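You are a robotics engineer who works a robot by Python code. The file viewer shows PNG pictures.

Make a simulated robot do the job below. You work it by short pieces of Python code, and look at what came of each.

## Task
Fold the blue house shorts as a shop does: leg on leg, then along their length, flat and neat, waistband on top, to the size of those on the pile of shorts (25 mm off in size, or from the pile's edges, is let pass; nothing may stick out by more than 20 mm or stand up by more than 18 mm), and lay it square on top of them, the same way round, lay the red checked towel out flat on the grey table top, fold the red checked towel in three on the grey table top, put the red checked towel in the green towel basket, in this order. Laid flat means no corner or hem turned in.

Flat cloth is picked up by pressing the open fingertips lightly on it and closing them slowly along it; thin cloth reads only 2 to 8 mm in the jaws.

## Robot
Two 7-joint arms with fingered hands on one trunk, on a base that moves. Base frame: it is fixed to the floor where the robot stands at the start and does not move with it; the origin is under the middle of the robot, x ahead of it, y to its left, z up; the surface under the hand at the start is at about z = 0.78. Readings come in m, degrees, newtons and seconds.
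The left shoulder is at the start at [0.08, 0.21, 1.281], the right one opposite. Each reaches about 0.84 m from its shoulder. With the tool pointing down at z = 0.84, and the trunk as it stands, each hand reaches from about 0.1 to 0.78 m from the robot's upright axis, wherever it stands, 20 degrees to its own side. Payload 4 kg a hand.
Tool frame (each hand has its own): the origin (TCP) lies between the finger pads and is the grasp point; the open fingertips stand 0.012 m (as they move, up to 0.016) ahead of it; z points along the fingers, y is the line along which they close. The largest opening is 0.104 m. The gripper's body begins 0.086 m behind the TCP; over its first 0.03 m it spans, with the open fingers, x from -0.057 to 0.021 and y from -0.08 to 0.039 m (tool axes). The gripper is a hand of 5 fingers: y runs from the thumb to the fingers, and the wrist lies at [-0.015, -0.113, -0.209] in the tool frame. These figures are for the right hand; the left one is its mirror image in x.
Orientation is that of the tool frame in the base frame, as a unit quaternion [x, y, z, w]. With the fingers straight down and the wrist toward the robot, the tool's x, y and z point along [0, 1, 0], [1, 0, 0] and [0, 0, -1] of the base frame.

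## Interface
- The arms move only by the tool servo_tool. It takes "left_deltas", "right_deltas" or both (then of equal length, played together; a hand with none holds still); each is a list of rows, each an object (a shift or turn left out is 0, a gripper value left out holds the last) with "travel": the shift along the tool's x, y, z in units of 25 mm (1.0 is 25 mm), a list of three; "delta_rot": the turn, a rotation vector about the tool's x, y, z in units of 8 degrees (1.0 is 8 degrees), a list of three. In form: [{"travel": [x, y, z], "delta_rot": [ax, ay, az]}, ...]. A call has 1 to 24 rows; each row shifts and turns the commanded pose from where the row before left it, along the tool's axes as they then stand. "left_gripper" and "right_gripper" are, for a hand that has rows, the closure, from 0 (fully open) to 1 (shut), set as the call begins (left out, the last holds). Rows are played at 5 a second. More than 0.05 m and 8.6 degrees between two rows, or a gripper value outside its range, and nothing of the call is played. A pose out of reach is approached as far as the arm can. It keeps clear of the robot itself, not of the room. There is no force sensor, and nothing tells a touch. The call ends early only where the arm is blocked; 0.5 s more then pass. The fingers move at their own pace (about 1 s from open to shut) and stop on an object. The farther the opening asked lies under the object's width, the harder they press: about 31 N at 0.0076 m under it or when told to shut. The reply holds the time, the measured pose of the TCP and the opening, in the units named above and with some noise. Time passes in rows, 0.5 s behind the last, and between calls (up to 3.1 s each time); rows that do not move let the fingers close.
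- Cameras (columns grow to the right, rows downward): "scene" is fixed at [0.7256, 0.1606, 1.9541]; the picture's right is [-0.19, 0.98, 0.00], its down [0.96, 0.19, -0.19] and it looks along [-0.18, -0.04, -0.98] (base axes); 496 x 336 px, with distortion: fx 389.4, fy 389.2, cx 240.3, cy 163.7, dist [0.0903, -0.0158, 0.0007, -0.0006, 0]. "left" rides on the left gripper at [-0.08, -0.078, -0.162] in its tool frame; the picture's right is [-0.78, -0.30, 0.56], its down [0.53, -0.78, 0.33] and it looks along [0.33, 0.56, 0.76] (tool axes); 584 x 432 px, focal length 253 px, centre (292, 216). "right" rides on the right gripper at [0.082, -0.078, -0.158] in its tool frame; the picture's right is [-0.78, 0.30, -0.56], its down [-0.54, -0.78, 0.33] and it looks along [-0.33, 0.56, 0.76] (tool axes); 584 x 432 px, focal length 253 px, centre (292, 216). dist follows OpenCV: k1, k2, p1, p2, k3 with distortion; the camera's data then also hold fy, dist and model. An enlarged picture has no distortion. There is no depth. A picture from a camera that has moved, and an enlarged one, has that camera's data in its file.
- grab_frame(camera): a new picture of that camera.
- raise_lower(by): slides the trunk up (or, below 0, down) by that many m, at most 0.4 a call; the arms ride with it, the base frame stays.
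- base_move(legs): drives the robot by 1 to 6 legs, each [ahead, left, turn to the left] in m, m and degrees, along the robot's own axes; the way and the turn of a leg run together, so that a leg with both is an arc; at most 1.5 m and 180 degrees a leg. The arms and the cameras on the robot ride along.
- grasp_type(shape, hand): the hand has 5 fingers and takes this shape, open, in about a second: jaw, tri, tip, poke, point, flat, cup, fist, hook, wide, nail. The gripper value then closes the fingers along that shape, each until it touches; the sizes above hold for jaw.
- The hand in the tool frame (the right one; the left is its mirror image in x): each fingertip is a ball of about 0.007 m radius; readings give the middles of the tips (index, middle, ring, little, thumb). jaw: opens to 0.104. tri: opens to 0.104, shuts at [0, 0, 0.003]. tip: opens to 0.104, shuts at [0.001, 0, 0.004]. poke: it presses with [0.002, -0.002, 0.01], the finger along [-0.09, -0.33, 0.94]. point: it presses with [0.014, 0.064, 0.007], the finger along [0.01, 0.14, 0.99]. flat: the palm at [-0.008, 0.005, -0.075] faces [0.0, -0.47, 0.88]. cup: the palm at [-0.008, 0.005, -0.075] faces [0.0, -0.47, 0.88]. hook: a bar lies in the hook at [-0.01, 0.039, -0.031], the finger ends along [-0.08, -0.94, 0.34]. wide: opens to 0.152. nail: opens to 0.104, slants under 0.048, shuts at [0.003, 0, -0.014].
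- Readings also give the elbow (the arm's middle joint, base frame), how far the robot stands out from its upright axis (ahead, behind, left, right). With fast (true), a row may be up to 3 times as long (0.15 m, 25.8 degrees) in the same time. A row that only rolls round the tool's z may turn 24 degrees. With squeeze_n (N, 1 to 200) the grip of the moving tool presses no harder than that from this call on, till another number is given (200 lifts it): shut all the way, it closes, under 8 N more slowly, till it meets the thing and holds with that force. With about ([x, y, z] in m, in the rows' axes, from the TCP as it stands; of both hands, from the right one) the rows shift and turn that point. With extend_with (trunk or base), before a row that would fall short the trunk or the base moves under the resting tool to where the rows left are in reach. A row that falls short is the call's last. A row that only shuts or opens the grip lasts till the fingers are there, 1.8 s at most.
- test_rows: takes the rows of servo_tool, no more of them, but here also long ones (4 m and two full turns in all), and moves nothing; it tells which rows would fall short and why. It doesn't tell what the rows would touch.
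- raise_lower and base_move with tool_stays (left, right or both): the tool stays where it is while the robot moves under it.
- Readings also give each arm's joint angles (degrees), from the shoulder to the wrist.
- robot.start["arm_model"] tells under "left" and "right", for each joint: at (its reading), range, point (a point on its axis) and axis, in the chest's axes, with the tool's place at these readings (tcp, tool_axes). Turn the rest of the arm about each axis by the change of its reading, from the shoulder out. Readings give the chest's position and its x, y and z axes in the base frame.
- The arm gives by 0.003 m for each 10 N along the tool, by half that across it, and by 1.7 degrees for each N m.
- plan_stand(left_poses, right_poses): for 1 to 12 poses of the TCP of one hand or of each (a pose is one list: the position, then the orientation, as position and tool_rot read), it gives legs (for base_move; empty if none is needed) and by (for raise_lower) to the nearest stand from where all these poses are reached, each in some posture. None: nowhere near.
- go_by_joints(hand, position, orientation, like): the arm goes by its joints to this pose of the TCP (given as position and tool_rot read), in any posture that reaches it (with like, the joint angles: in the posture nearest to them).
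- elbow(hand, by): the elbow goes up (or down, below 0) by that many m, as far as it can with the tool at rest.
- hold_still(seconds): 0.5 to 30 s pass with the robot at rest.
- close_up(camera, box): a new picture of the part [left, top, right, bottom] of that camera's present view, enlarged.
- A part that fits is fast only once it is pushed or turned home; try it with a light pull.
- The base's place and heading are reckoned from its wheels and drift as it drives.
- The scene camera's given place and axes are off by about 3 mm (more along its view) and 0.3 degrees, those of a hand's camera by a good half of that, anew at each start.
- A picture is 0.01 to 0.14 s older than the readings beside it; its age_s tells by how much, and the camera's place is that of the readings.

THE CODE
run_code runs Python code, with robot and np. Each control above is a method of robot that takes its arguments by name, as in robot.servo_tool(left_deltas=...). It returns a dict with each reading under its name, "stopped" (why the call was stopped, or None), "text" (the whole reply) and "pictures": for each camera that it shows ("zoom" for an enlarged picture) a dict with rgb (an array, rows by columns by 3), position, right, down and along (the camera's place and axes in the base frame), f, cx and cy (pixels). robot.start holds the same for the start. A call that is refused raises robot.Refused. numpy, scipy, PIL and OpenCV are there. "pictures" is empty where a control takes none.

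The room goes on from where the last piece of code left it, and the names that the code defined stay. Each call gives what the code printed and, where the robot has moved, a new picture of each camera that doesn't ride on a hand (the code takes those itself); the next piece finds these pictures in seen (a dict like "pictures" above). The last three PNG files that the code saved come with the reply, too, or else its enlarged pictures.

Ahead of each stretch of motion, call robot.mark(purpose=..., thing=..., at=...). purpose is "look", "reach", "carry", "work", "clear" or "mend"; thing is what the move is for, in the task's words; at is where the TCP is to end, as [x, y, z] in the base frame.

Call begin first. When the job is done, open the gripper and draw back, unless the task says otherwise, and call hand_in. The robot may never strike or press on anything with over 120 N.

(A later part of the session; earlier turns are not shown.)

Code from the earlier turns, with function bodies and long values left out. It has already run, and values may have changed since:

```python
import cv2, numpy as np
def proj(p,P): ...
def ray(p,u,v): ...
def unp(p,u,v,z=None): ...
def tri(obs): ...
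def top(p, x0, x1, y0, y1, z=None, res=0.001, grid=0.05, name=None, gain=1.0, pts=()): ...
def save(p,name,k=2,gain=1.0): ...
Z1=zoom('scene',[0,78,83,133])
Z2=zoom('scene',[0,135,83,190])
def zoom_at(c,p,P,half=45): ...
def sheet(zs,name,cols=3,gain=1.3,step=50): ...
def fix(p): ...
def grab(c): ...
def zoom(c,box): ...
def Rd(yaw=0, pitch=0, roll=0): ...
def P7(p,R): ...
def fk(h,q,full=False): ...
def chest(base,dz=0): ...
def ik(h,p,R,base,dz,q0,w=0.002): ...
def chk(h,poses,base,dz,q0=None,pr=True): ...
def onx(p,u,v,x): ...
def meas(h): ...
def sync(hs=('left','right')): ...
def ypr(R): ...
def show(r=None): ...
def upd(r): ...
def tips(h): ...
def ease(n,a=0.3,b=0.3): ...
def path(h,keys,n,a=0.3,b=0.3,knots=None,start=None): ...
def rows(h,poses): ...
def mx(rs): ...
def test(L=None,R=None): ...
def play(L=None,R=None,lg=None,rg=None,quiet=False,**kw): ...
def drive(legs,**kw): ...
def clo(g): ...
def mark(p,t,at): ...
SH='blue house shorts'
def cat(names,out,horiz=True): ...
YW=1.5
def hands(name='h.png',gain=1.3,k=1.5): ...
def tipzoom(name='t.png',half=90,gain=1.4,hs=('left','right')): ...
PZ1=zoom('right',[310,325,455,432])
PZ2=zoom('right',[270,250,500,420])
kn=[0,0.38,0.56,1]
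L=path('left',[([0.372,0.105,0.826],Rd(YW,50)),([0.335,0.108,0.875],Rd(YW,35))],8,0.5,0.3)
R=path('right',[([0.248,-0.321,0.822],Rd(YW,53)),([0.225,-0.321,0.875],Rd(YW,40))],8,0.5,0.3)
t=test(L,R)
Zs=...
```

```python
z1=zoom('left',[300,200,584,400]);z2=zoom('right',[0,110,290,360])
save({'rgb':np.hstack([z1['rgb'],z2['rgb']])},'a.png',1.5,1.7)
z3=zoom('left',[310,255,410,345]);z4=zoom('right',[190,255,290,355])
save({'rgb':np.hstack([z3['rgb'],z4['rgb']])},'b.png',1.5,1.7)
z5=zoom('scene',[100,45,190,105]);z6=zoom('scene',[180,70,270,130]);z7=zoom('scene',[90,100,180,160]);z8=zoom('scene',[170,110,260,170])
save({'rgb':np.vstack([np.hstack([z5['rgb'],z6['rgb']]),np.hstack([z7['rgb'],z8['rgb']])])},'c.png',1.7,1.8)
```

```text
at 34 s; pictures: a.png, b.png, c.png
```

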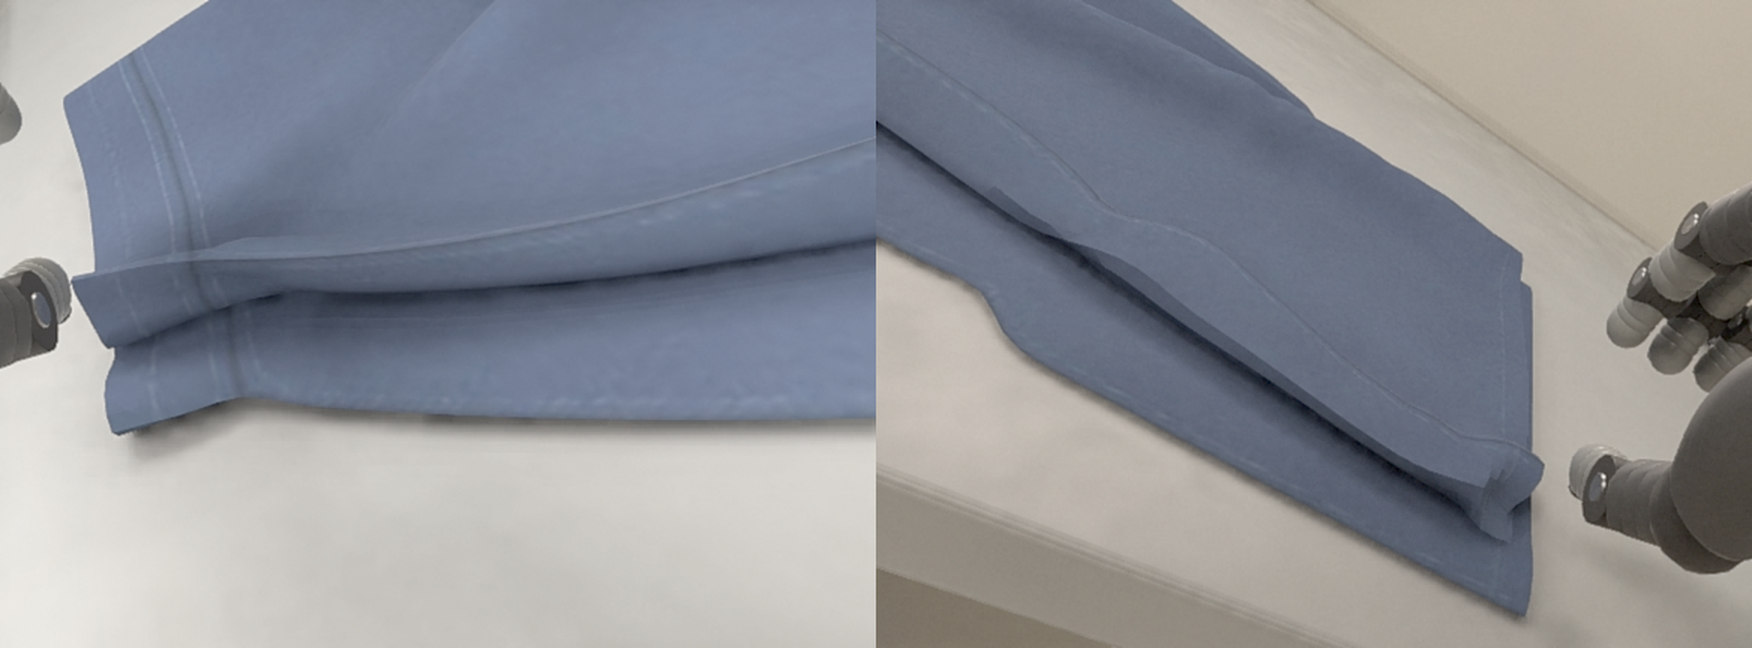

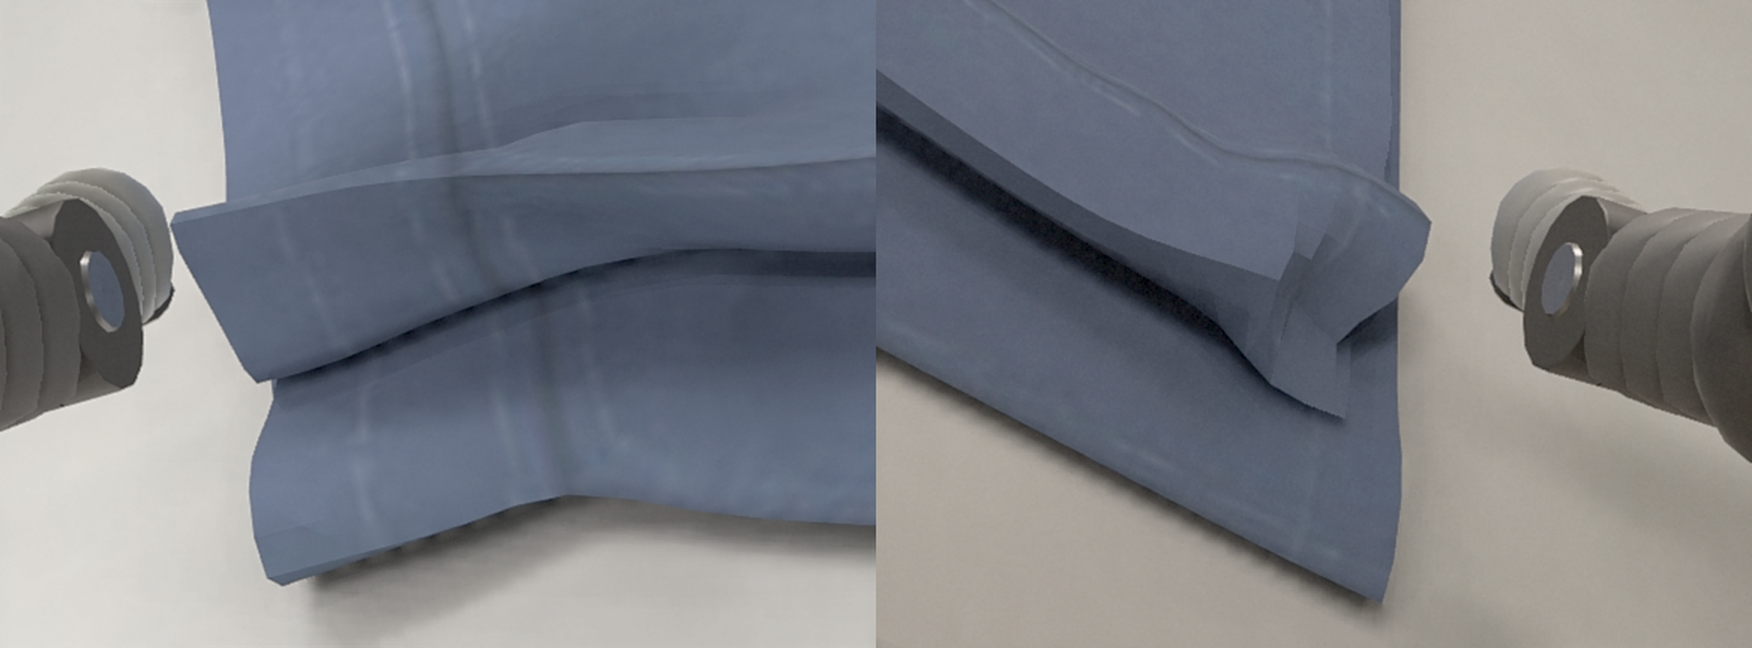

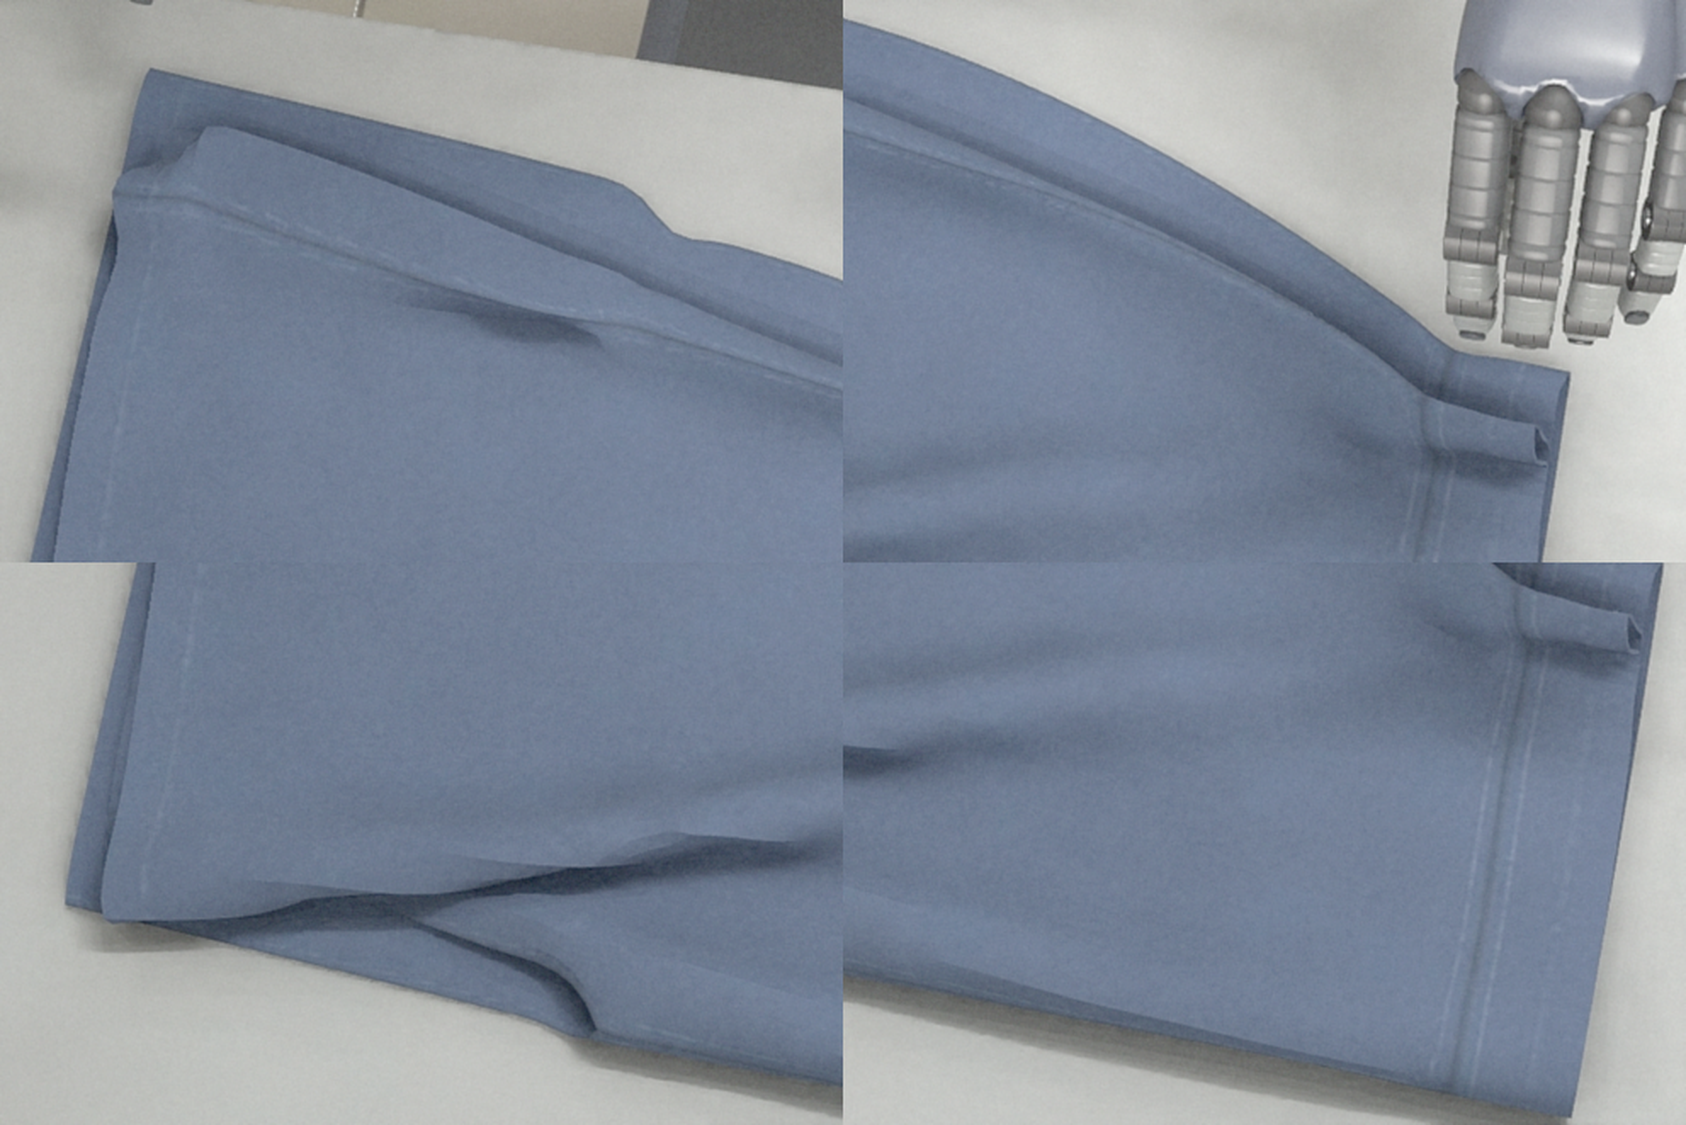

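```python
mark('mend',SH,[0.30,-0.275,0.80])
RL=Rd(-22,5);RR=Rd(18,5)
L=path('left',[([0.36,0.0,0.865],Rd(-15,15)),([0.358,-0.06,0.83],RL),([0.356,-0.065,0.800],RL)],11,0.3,0.4)
R=path('right',[([0.30,-0.285,0.862],Rd(12,15)),([0.333,-0.272,0.83],RR),([0.333,-0.27,0.800],RR)],11,0.3,0.4)
t=test(L,R)
if 'every row is in reach' in t:
    play(L,R,lg=clo(0.012),rg=clo(0.012))
    L=path('left',[([0.333,-0.06,0.800],RL)],4,0.3,0.3)
    R=path('right',[([0.308,-0.272,0.800],RR)],4,0.3,0.3)
    play(L,R)
    hands();tipzoom()
    Zs=zoom('scene',[60,20,280,200]);top(Zs,0.17,0.62,-0.42,0.2,z=0.792,res=0.0006,name='a.png',gain=1.5);
```

```text
L max (np.float64(0.036), np.float64(6.2))
R max (np.float64(0.026), np.float64(6.2))
every row is in reach
left fingertips at the last pose, as now bent (base frame): [[0.375, -0.079, 0.799], [0.381, -0.063, 0.798], [0.387, -0.047, 0.802], [0.394, -0.034, 0.814], [0.335, -0.056, 0.795]]
right fingertips at the last pose, as now bent (base frame): [[0.352, -0.258, 0.798], [0.357, -0.274, 0.798], [0.363, -0.289, 0.802], [0.367, -0.303, 0.814], [0.311, -0.277, 0.795]]
l [ 0.3564 -0.0648  0.8   ] [-22.1   5.1   0.2] open 0.01 dcmd [0.4 0.2 0. ] q [ -5  -8 -20  96  -6 -46   4]
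r [ 0.333  -0.2707  0.7997] [18.   5.   0.2] open 0.011 dcmd [ 0.  -0.7 -0.3] q [ -2 -19   6 104  21 -47 -30]
t 37.7 base [-0.0528, -0.0927, 0.1] chest z 1.2799
l [ 0.3332 -0.0599  0.8006] [-22.1   5.2   0.1] open 0.01 dcmd [0.2 0.1 0.6] q [ -6 -13 -20 100  -7 -45   4]
r [ 0.3076 -0.2719  0.7994] [18.   5.   0.1] open 0.011 dcmd [-0.4  0.1 -0.6] q [ -2 -24   6 107  23 -45 -31]
t 39.0 base [-0.0528, -0.0927, 0.1] chest z 1.2799
at 39 s; pictures: scene, h.png, t.png, a.png
```

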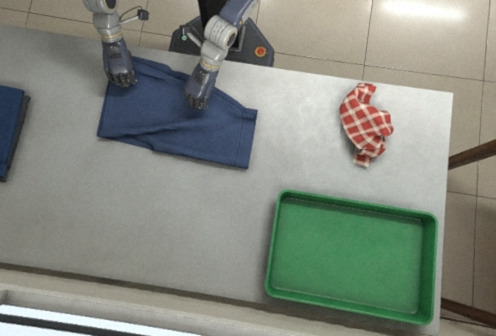

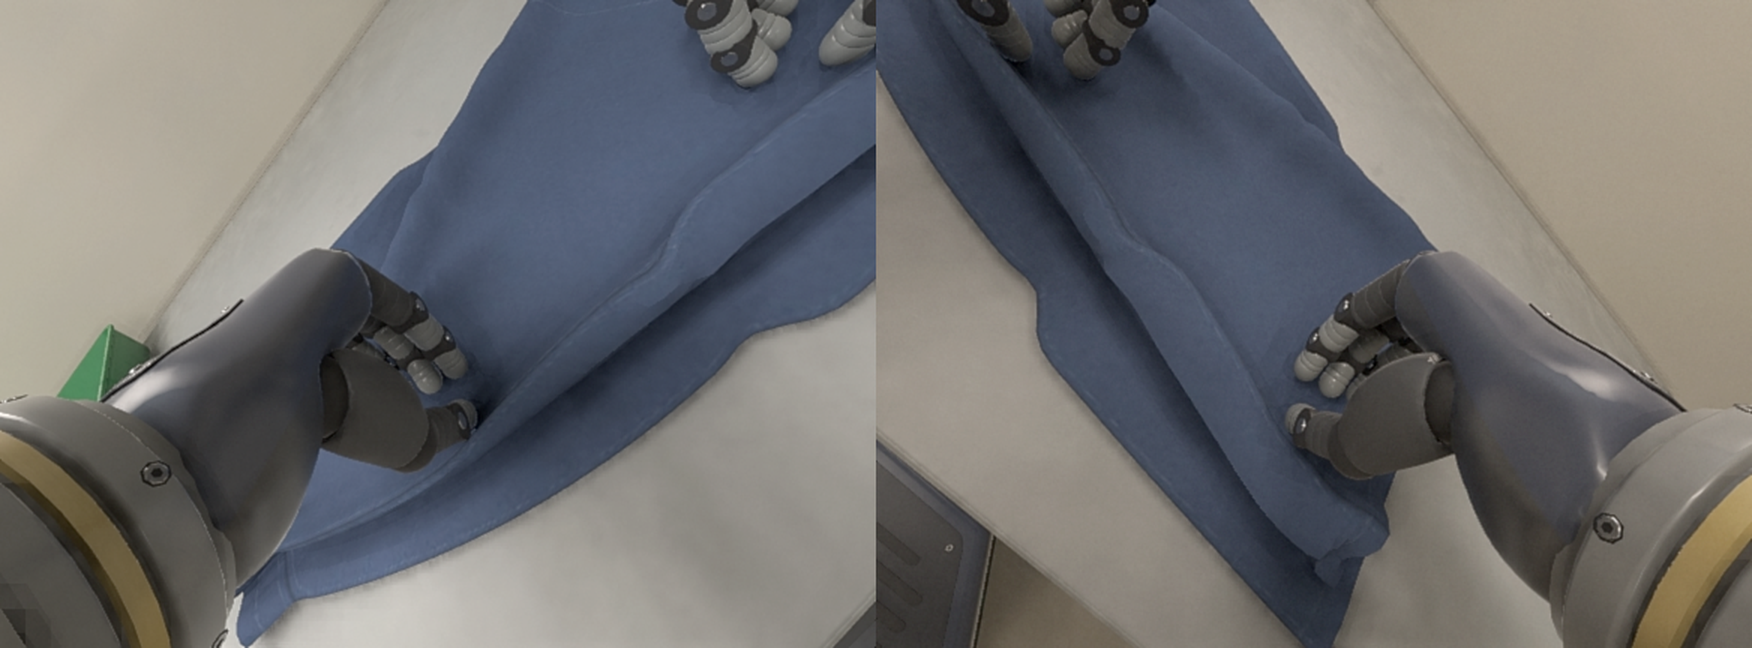

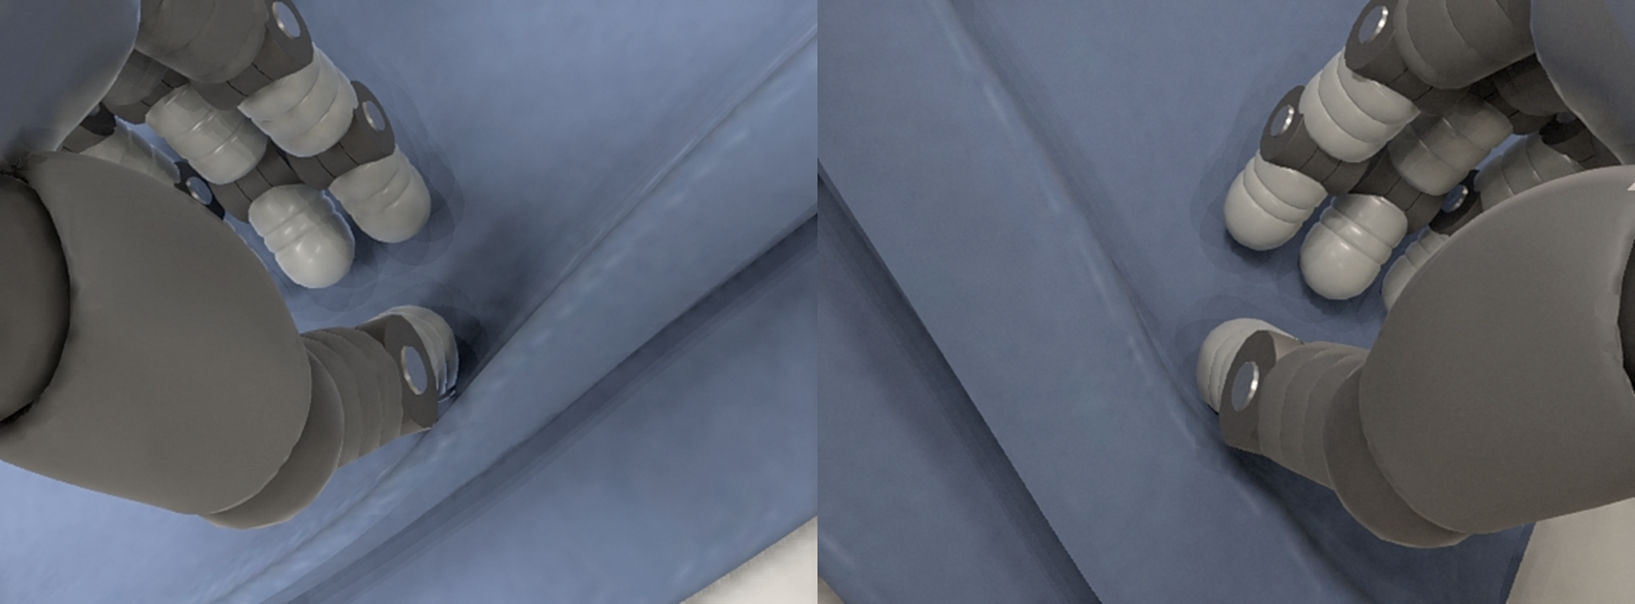

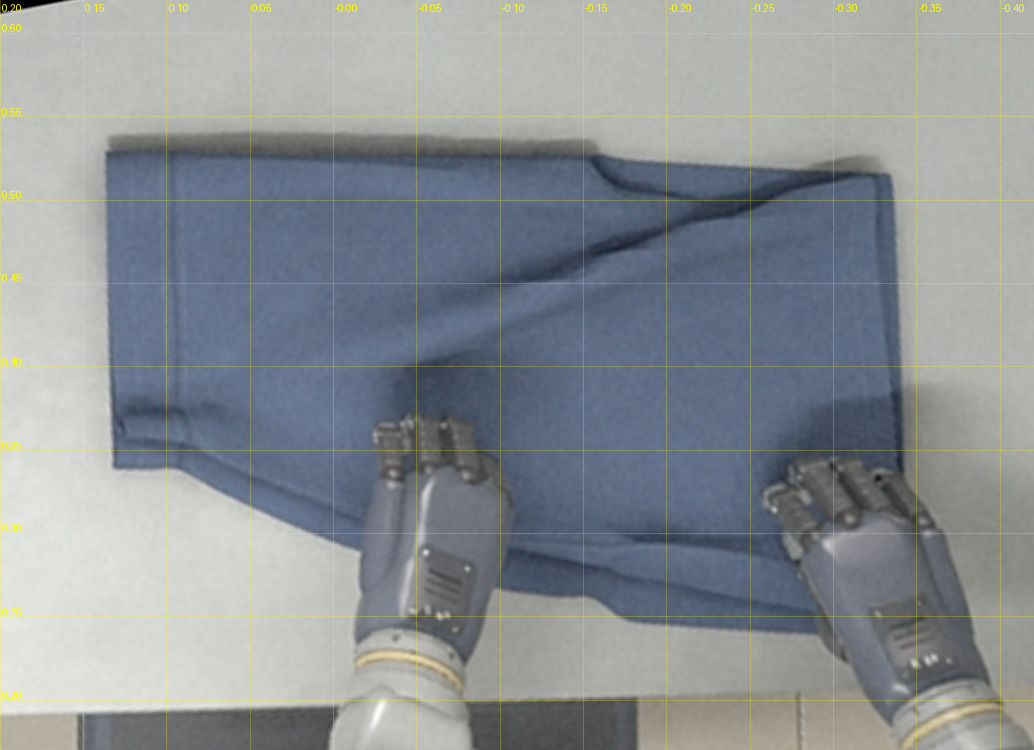

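```python
mark('mend',SH,[0.25,-0.275,0.80])
L=path('left',[([0.285,-0.048,0.7995],RL)],6,0.3,0.3)
R=path('right',[([0.256,-0.275,0.799],RR)],6,0.3,0.3)
t=test(L,R)
if 'every row is in reach' in t:
    play(L,R)
    hands()
    Zs=zoom('scene',[60,20,280,200]);top(Zs,0.17,0.62,-0.42,0.2,z=0.792,res=0.0006,name='a.png',gain=1.5);
```

```text
L max (np.float64(0.012), np.float64(0.0))
R max (np.float64(0.012), np.float64(0.0))
every row is in reach
left fingertips at the last pose, as now bent (base frame): [[0.295, -0.058, 0.797], [0.301, -0.042, 0.797], [0.308, -0.028, 0.801], [0.315, -0.013, 0.813], [0.273, -0.043, 0.795]]
right fingertips at the last pose, as now bent (base frame): [[0.266, -0.266, 0.796], [0.272, -0.282, 0.796], [0.277, -0.297, 0.8], [0.283, -0.312, 0.812], [0.243, -0.28, 0.794]]
l [ 0.2842 -0.0478  0.8001] [-22.1   5.2   0.1] open 0.01 dcmd [-0.8  0.2  0.6] q [ -6 -24 -18 106  -9 -41   2]
r [ 0.2549 -0.2755  0.7987] [18.   5.   0.1] open 0.011 dcmd [-1.1 -0.5 -0.3] q [ -3 -36   7 112  27 -39 -34]
t 40.8 base [-0.0528, -0.0927, 0.1] chest z 1.2799
at 41 s; pictures: scene, h.png, a.png
```

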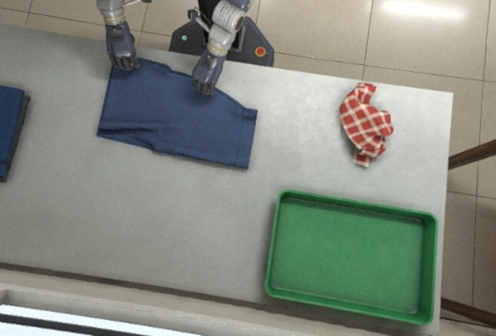

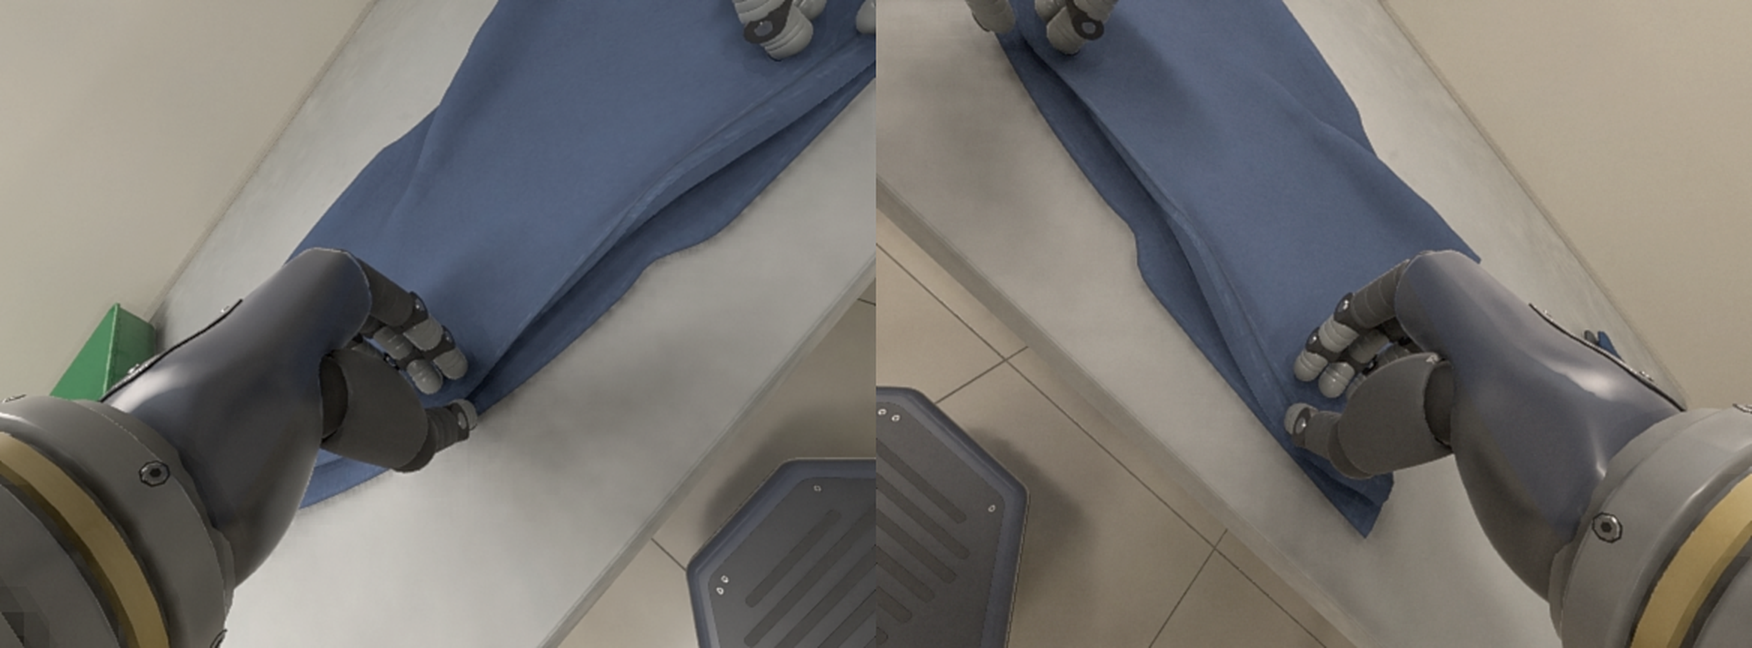

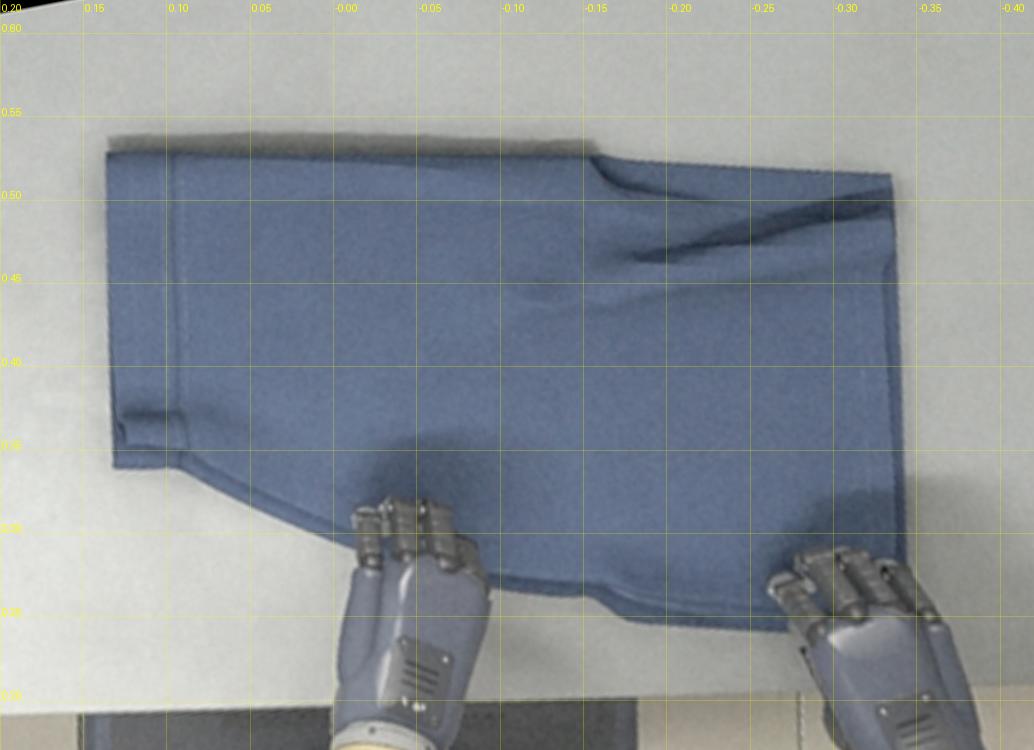

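```python
mark('mend',SH,[0.235,-0.27,0.87])
L=path('left',[([0.268,-0.043,0.7995],RL),([0.262,-0.035,0.815],RL),([0.285,0.03,0.88],Rd(-25,15))],9,0.2,0.3,knots=[0,0.3,0.5,1])
R=path('right',[([0.236,-0.276,0.798],RR),([0.228,-0.276,0.815],RR),([0.245,-0.25,0.88],Rd(10,15))],9,0.2,0.3,knots=[0,0.3,0.5,1])
t=test(L,R)
if 'every row is in reach' in t:
    play(L,R)
    hands()
    Zs=zoom('scene',[60,20,280,200]);top(Zs,0.17,0.62,-0.42,0.2,z=0.792,res=0.0006,name='a.png',gain=1.5);
```

```text
L max (np.float64(0.029), np.float64(3.1))
R max (np.float64(0.021), np.float64(3.8))
every row is in reach
left fingertips at the last pose, as now bent (base frame): [[0.295, 0.019, 0.88], [0.302, 0.035, 0.88], [0.309, 0.049, 0.884], [0.314, 0.064, 0.896], [0.274, 0.035, 0.874]]
right fingertips at the last pose, as now bent (base frame): [[0.257, -0.242, 0.879], [0.26, -0.259, 0.879], [0.262, -0.274, 0.883], [0.264, -0.29, 0.895], [0.232, -0.252, 0.873]]
l [0.2845 0.0301 0.8795] [-25.   15.1   0. ] open 0.0103 dcmd [-0.5  0.1 -0.5] q [-23 -36  12 122  22 -36 -19]
r [ 0.2442 -0.2501  0.8793] [10.2 15.1 -0.3] open 0.011 dcmd [-0.8 -0.1 -0.7] q [  9 -50  -6 126  19 -28 -30]
t 43.7 base [-0.0528, -0.0927, 0.1] chest z 1.2799
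at 44 s; pictures: scene, h.png, a.png
```

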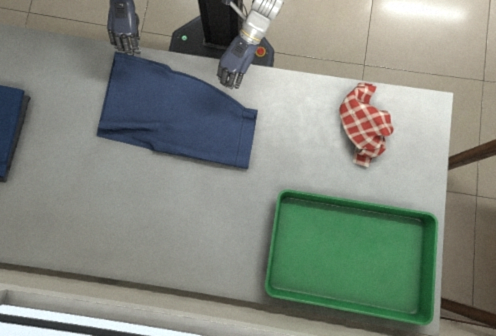

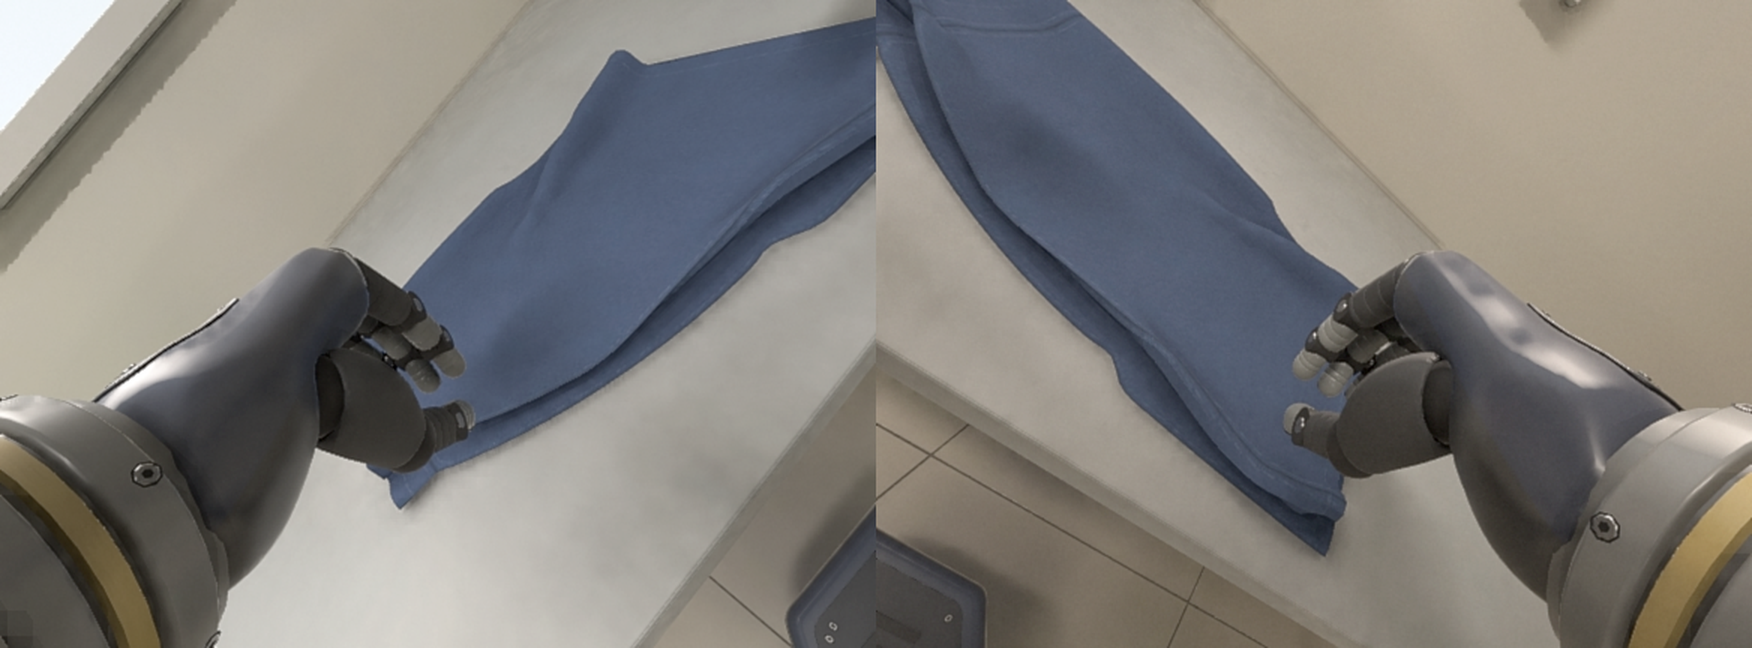

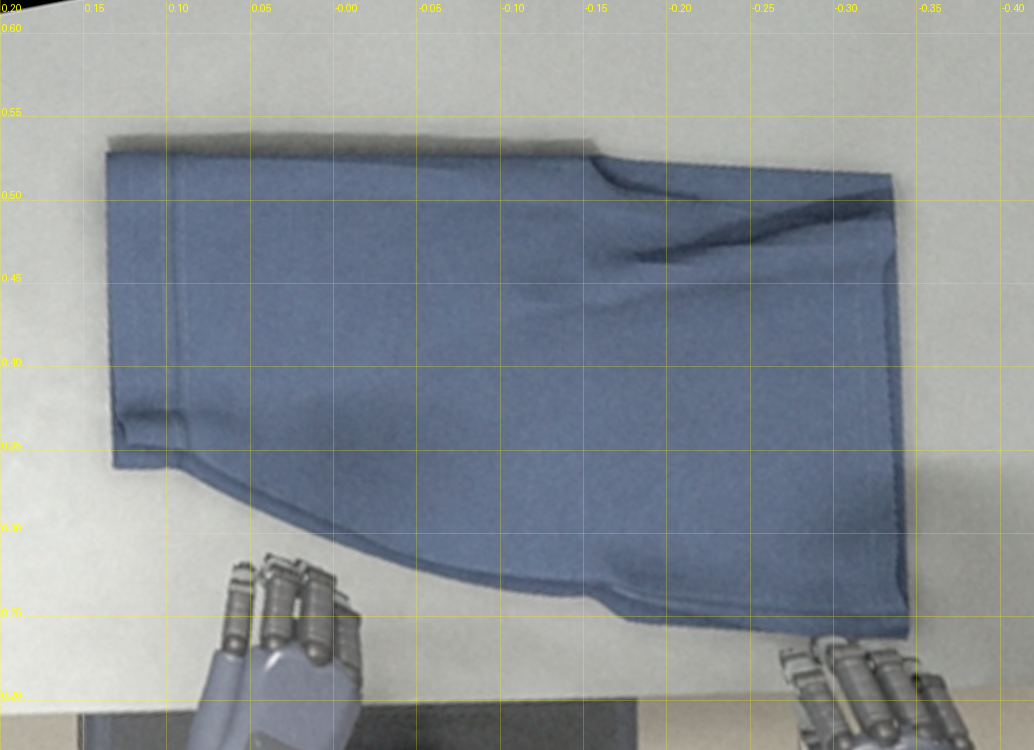

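```python
Z1=fix(Z1);Z2=fix(Z2)
# far-left top corner of the blue pair
X,e=tri([(Z2,68/2,1160/2-331),(PZ1,134,114)]);print('blue far-left',X,e)
X2,e=tri([(Z2,92/2,1221/2-331),(PZ1,111,81)]);print('grey far-left',X2,e)
X3,e=tri([(Z1,301/2,170/2),(PZ2,186,340)]);print('blue near-left',X3,e)
X4,e=tri([(Z1,367/2,245/2),(PZ2,159,305)]);print('grey near-left',X4,e)
for z in (0.81,0.82,0.83):
    print(z,'far-left',unp(PZ1,134,114,z),'far-right',unp(PZ1,422,258,z),'near edge',unp(PZ2,200,359,z),unp(PZ2,363,431,z),'scene near',unp(Z1,0,47,z),unp(Z1,140,74,z))
a=top(PZ1,0.33,0.75,-0.95,-0.5,z=X[2],res=0.0007,name='a1.png',gain=1.6)
b=top(PZ2,0.33,0.75,-0.95,-0.5,z=X[2],res=0.0007,name='a2.png',gain=1.6)
Zp=zoom('scene',[0,70,180,195]);top(Zp,0.33,0.75,-0.75,-0.5,z=X[2],res=0.0007,name='a3.png',gain=1.6)
cat(['a1.png','a2.png','a3.png'],'a.png')
Lp=grab('left');Zh=zoom('scene',[85,105,170,160])
z1=zoom('left',[360,10,460,85])
sheet([z1,Zh],'b.png',cols=2,gain=1.7)
```

```text
blue far-left [ 0.6848 -0.5504  0.8098] [0.0017037066007989743, 0.0017037066007991116]
grey far-left [ 0.6976 -0.5526  0.7897] [0.0018093350418314804, 0.0018093350418315424]
blue near-left [ 0.4226 -0.5719  0.8047] [0.0019610666665336213, 0.0019610666665338893]
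grey near-left [ 0.4358 -0.5577  0.7906] [0.0014088152580157614, 0.0014088152580155292]
0.81 far-left [ 0.6839 -0.552   0.81  ] far-right [ 0.6893 -0.7452  0.81  ] near edge [ 0.4149 -0.5833  0.81  ] [ 0.4188 -0.7485  0.81  ] scene near [ 0.4202 -0.648   0.81  ] [ 0.4207 -0.5736  0.81  ]
0.82 far-left [ 0.6812 -0.5426  0.82  ] far-right [ 0.6865 -0.7304  0.82  ] near edge [ 0.4136 -0.5733  0.82  ] [ 0.4175 -0.7337  0.82  ] scene near [ 0.4229 -0.641   0.82  ] [ 0.4234 -0.5672  0.82  ]
0.83 far-left [ 0.6786 -0.5333  0.83  ] far-right [ 0.6837 -0.7155  0.83  ] near edge [ 0.4123 -0.5632  0.83  ] [ 0.4161 -0.7189  0.83  ] scene near [ 0.4257 -0.634   0.83  ] [ 0.4262 -0.5609  0.83  ]
at 44 s; pictures: a.png, b.png
```

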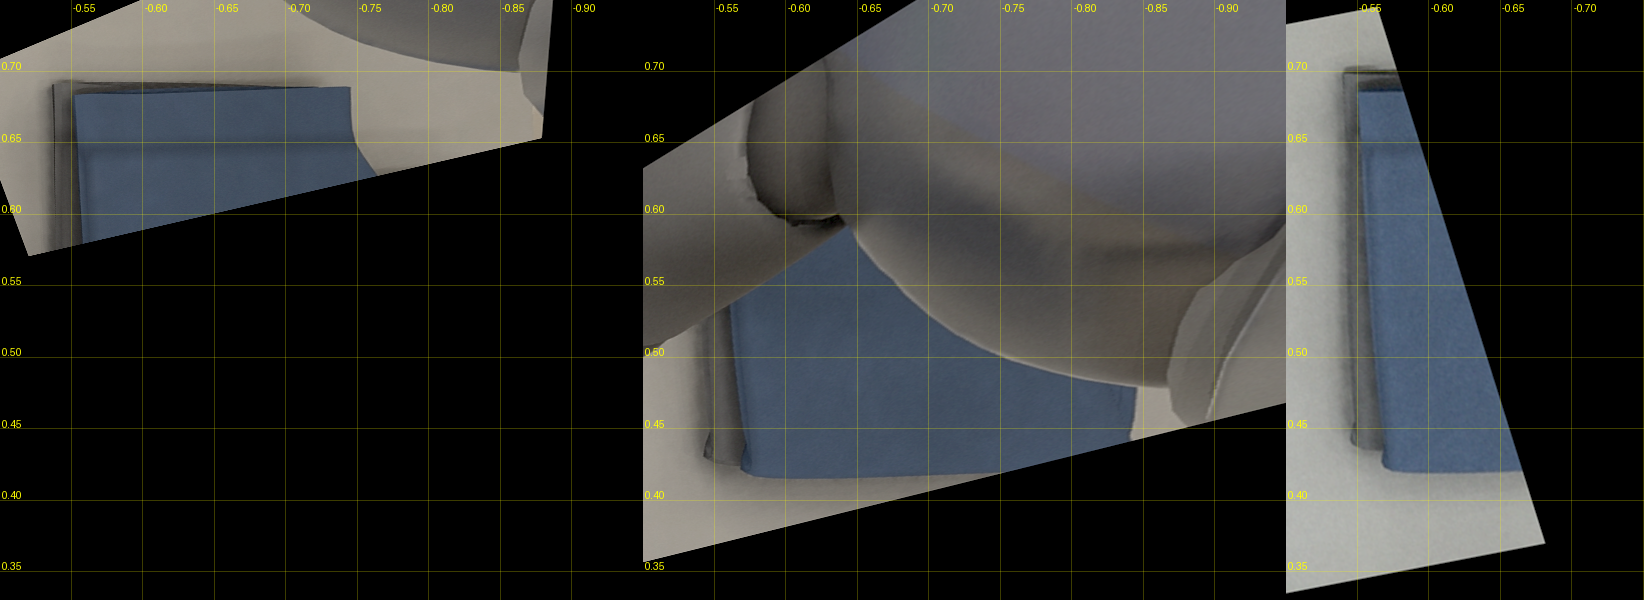

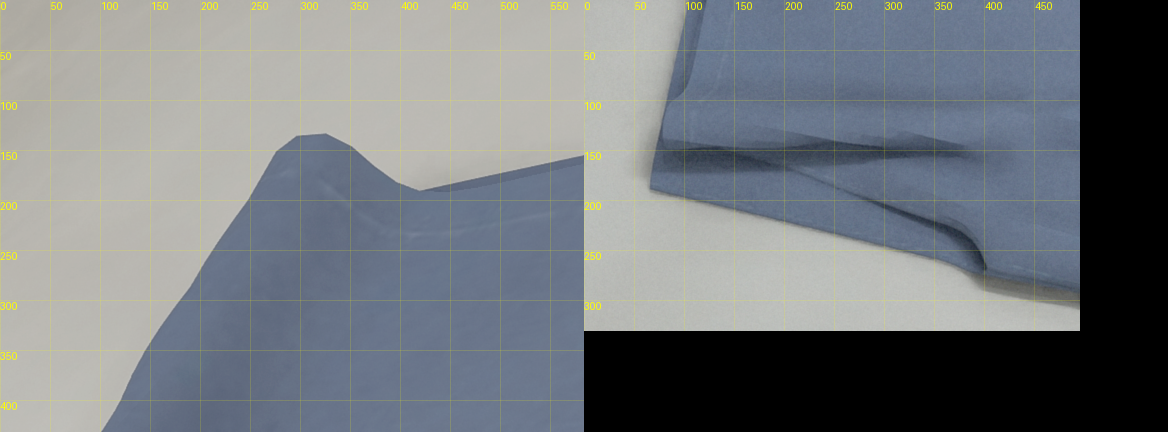

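```python
mark('work',SH,[0.53,-0.285,0.80])
RL=Rd(0,3);RR=Rd(5,-3)
L=path('left',[([0.375,0.095,0.865],Rd(-8,8)),([0.405,0.106,0.825],RL),([0.405,0.106,0.800],RL)],10,0.3,0.3)
R=path('right',[([0.38,-0.262,0.865],Rd(6,5)),([0.425,-0.265,0.825],RR),([0.43,-0.265,0.800],RR)],10,0.3,0.3)
L+=path('left',[([0.34,0.106,0.7995],RL),([0.322,0.106,0.80],RL),([0.315,0.11,0.84],RL)],13,0.2,0.2,knots=[0,0.6,0.78,1],start=L[-1])
R+=path('right',[([0.50,-0.275,0.7995],RR),([0.522,-0.278,0.80],RR),([0.53,-0.27,0.84],RR)],13,0.2,0.2,knots=[0,0.6,0.78,1],start=R[-1])
t=test(L,R)
if 'every row is in reach' in t:
    play(L,R)
    hands();tipzoom(half=120)
    Zs=zoom('scene',[60,20,280,200]);top(Zs,0.17,0.62,-0.42,0.2,z=0.792,res=0.0006,name='a.png',gain=1.5);
```

```text
L max (np.float64(0.03), np.float64(4.9))
R max (np.float64(0.034), np.float64(4.2))
every row is in reach
left fingertips at the last pose, as now bent (base frame): [[0.328, 0.104, 0.837], [0.328, 0.121, 0.837], [0.329, 0.137, 0.841], [0.33, 0.153, 0.853], [0.302, 0.11, 0.837]]
right fingertips at the last pose, as now bent (base frame): [[0.542, -0.263, 0.835], [0.543, -0.28, 0.835], [0.546, -0.296, 0.839], [0.55, -0.312, 0.851], [0.515, -0.272, 0.838]]
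l [0.316  0.1102 0.8396] [-0.1  3.1 -0.2] open 0.0107 dcmd [ 1.   0.2 -0.4] q [-18 -24  15 115   2 -51   6]
r [ 0.5293 -0.2709  0.8408] [ 5.2 -2.9 -0. ] open 0.011 dcmd [-0.7 -0.9  0.8] q [ 16  26 -27  73   9 -62   5]
t 49.4 base [-0.0528, -0.0927, 0.1] chest z 1.2805
at 49 s; pictures: scene, h.png, t.png, a.png
```

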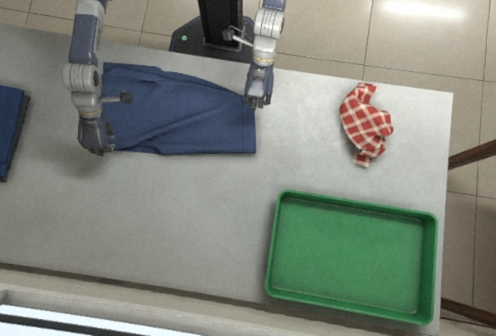

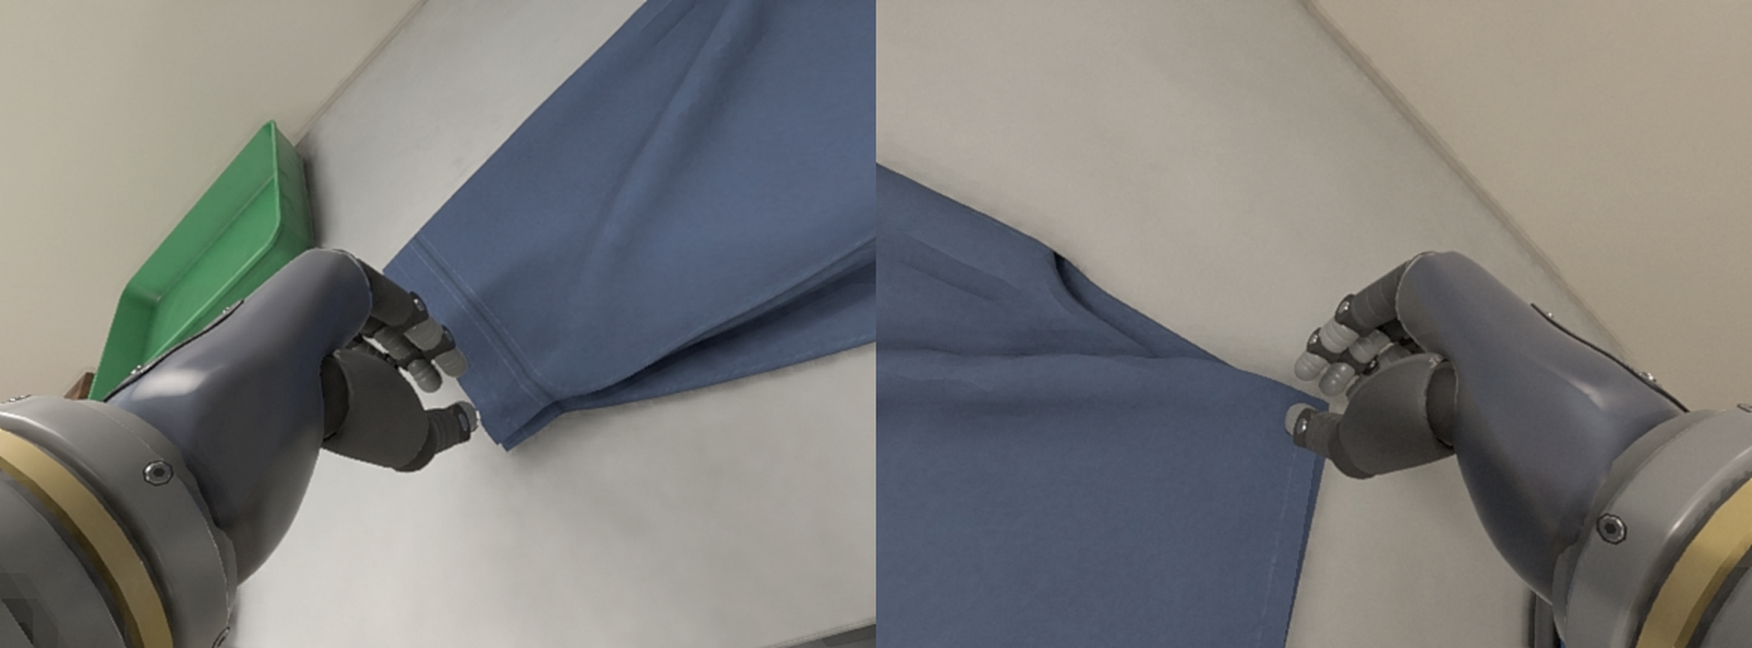

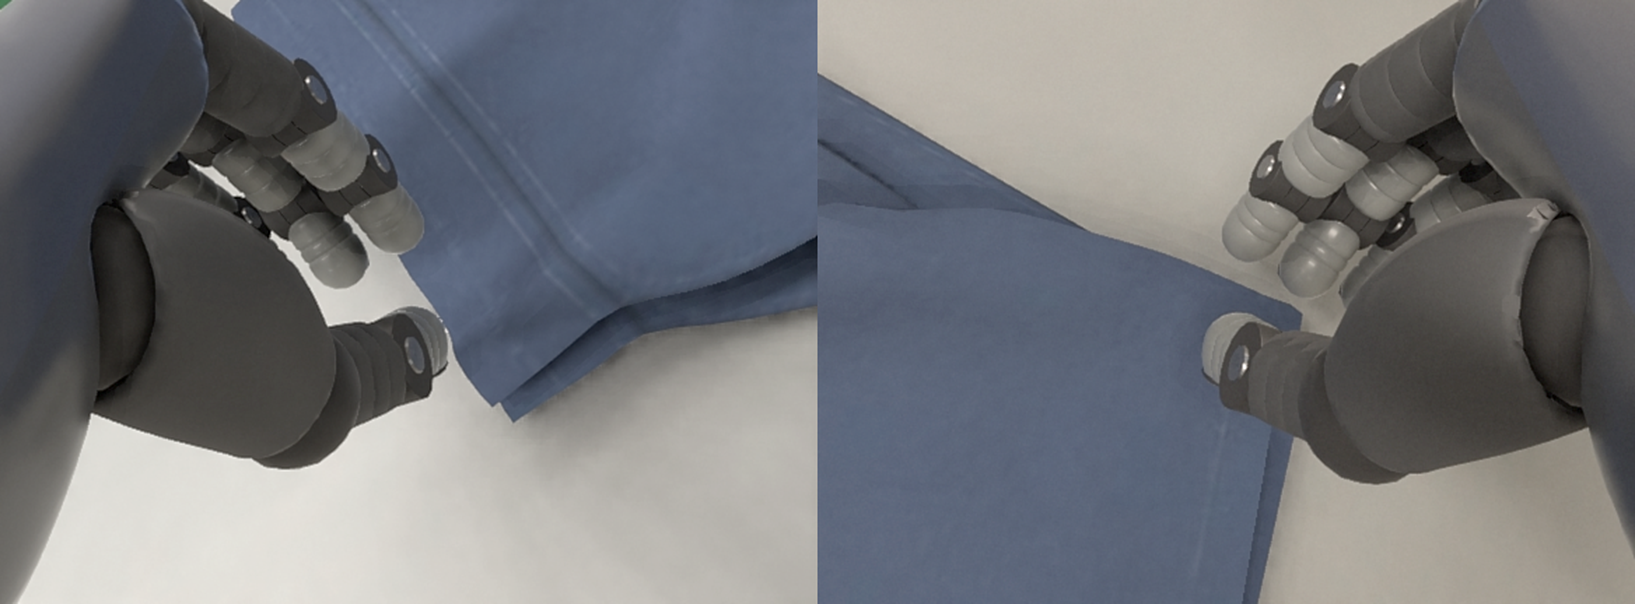

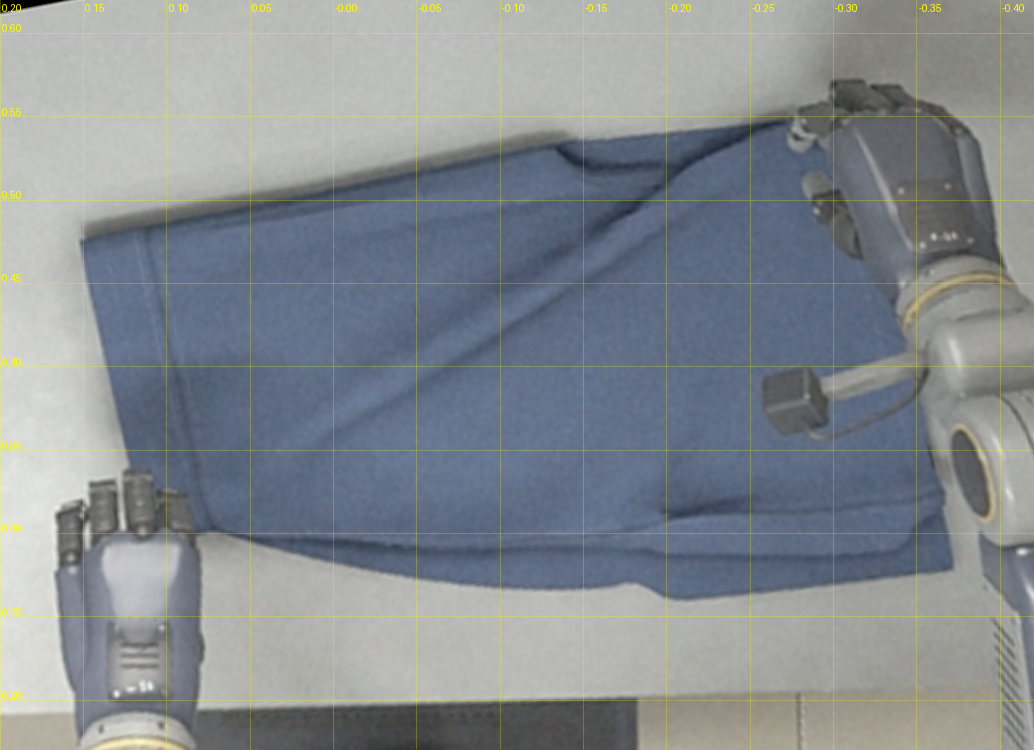

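```python
mark('mend',SH,[0.275,-0.30,0.80])
RL=Rd(-12,4);RR=Rd(24,4)
L=path('left',[([0.40,0.0,0.85],Rd(-8,4)),([0.445,-0.065,0.825],RL),([0.443,-0.072,0.801],RL)],9,0.3,0.3)
R=path('right',[([0.43,-0.27,0.845],Rd(18,2)),([0.39,-0.278,0.825],RR),([0.38,-0.281,0.8005],RR)],9,0.3,0.3)
L+=path('left',[([0.35,-0.09,0.8005],RL)],8,0.2,0.3,start=L[-1])
R+=path('right',[([0.325,-0.292,0.800],RR)],8,0.2,0.3,start=R[-1])
t=test(L,R)
if 'every row is in reach' in t:
    play(L,R)
    hands()
    Zs=zoom('scene',[60,20,280,200]);top(Zs,0.17,0.62,-0.42,0.2,z=0.792,res=0.0006,name='a.png',gain=1.5);
```

```text
L max (np.float64(0.045), np.float64(2.3))
R max (np.float64(0.028), np.float64(3.8))
every row is in reach
left fingertips at the last pose, as now bent (base frame): [[0.362, -0.098, 0.798], [0.365, -0.082, 0.798], [0.369, -0.066, 0.802], [0.374, -0.051, 0.814], [0.337, -0.087, 0.797]]
right fingertips at the last pose, as now bent (base frame): [[0.334, -0.282, 0.797], [0.341, -0.297, 0.797], [0.348, -0.311, 0.801], [0.356, -0.326, 0.813], [0.312, -0.298, 0.796]]
l [ 0.3502 -0.0899  0.8012] [-11.9   4.    0. ] open 0.0112 dcmd [0.2 0.1 0.7] q [-34  -5  -5  94 -22 -54  34]
r [ 0.3243 -0.2926  0.8003] [24.1  4.1 -0.2] open 0.011 dcmd [-0.7 -0.6  0.3] q [ 37 -18 -15 104  28 -59 -57]
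t 53.8 base [-0.0528, -0.0927, 0.1] chest z 1.2807
at 54 s; pictures: scene, h.png, a.png
```

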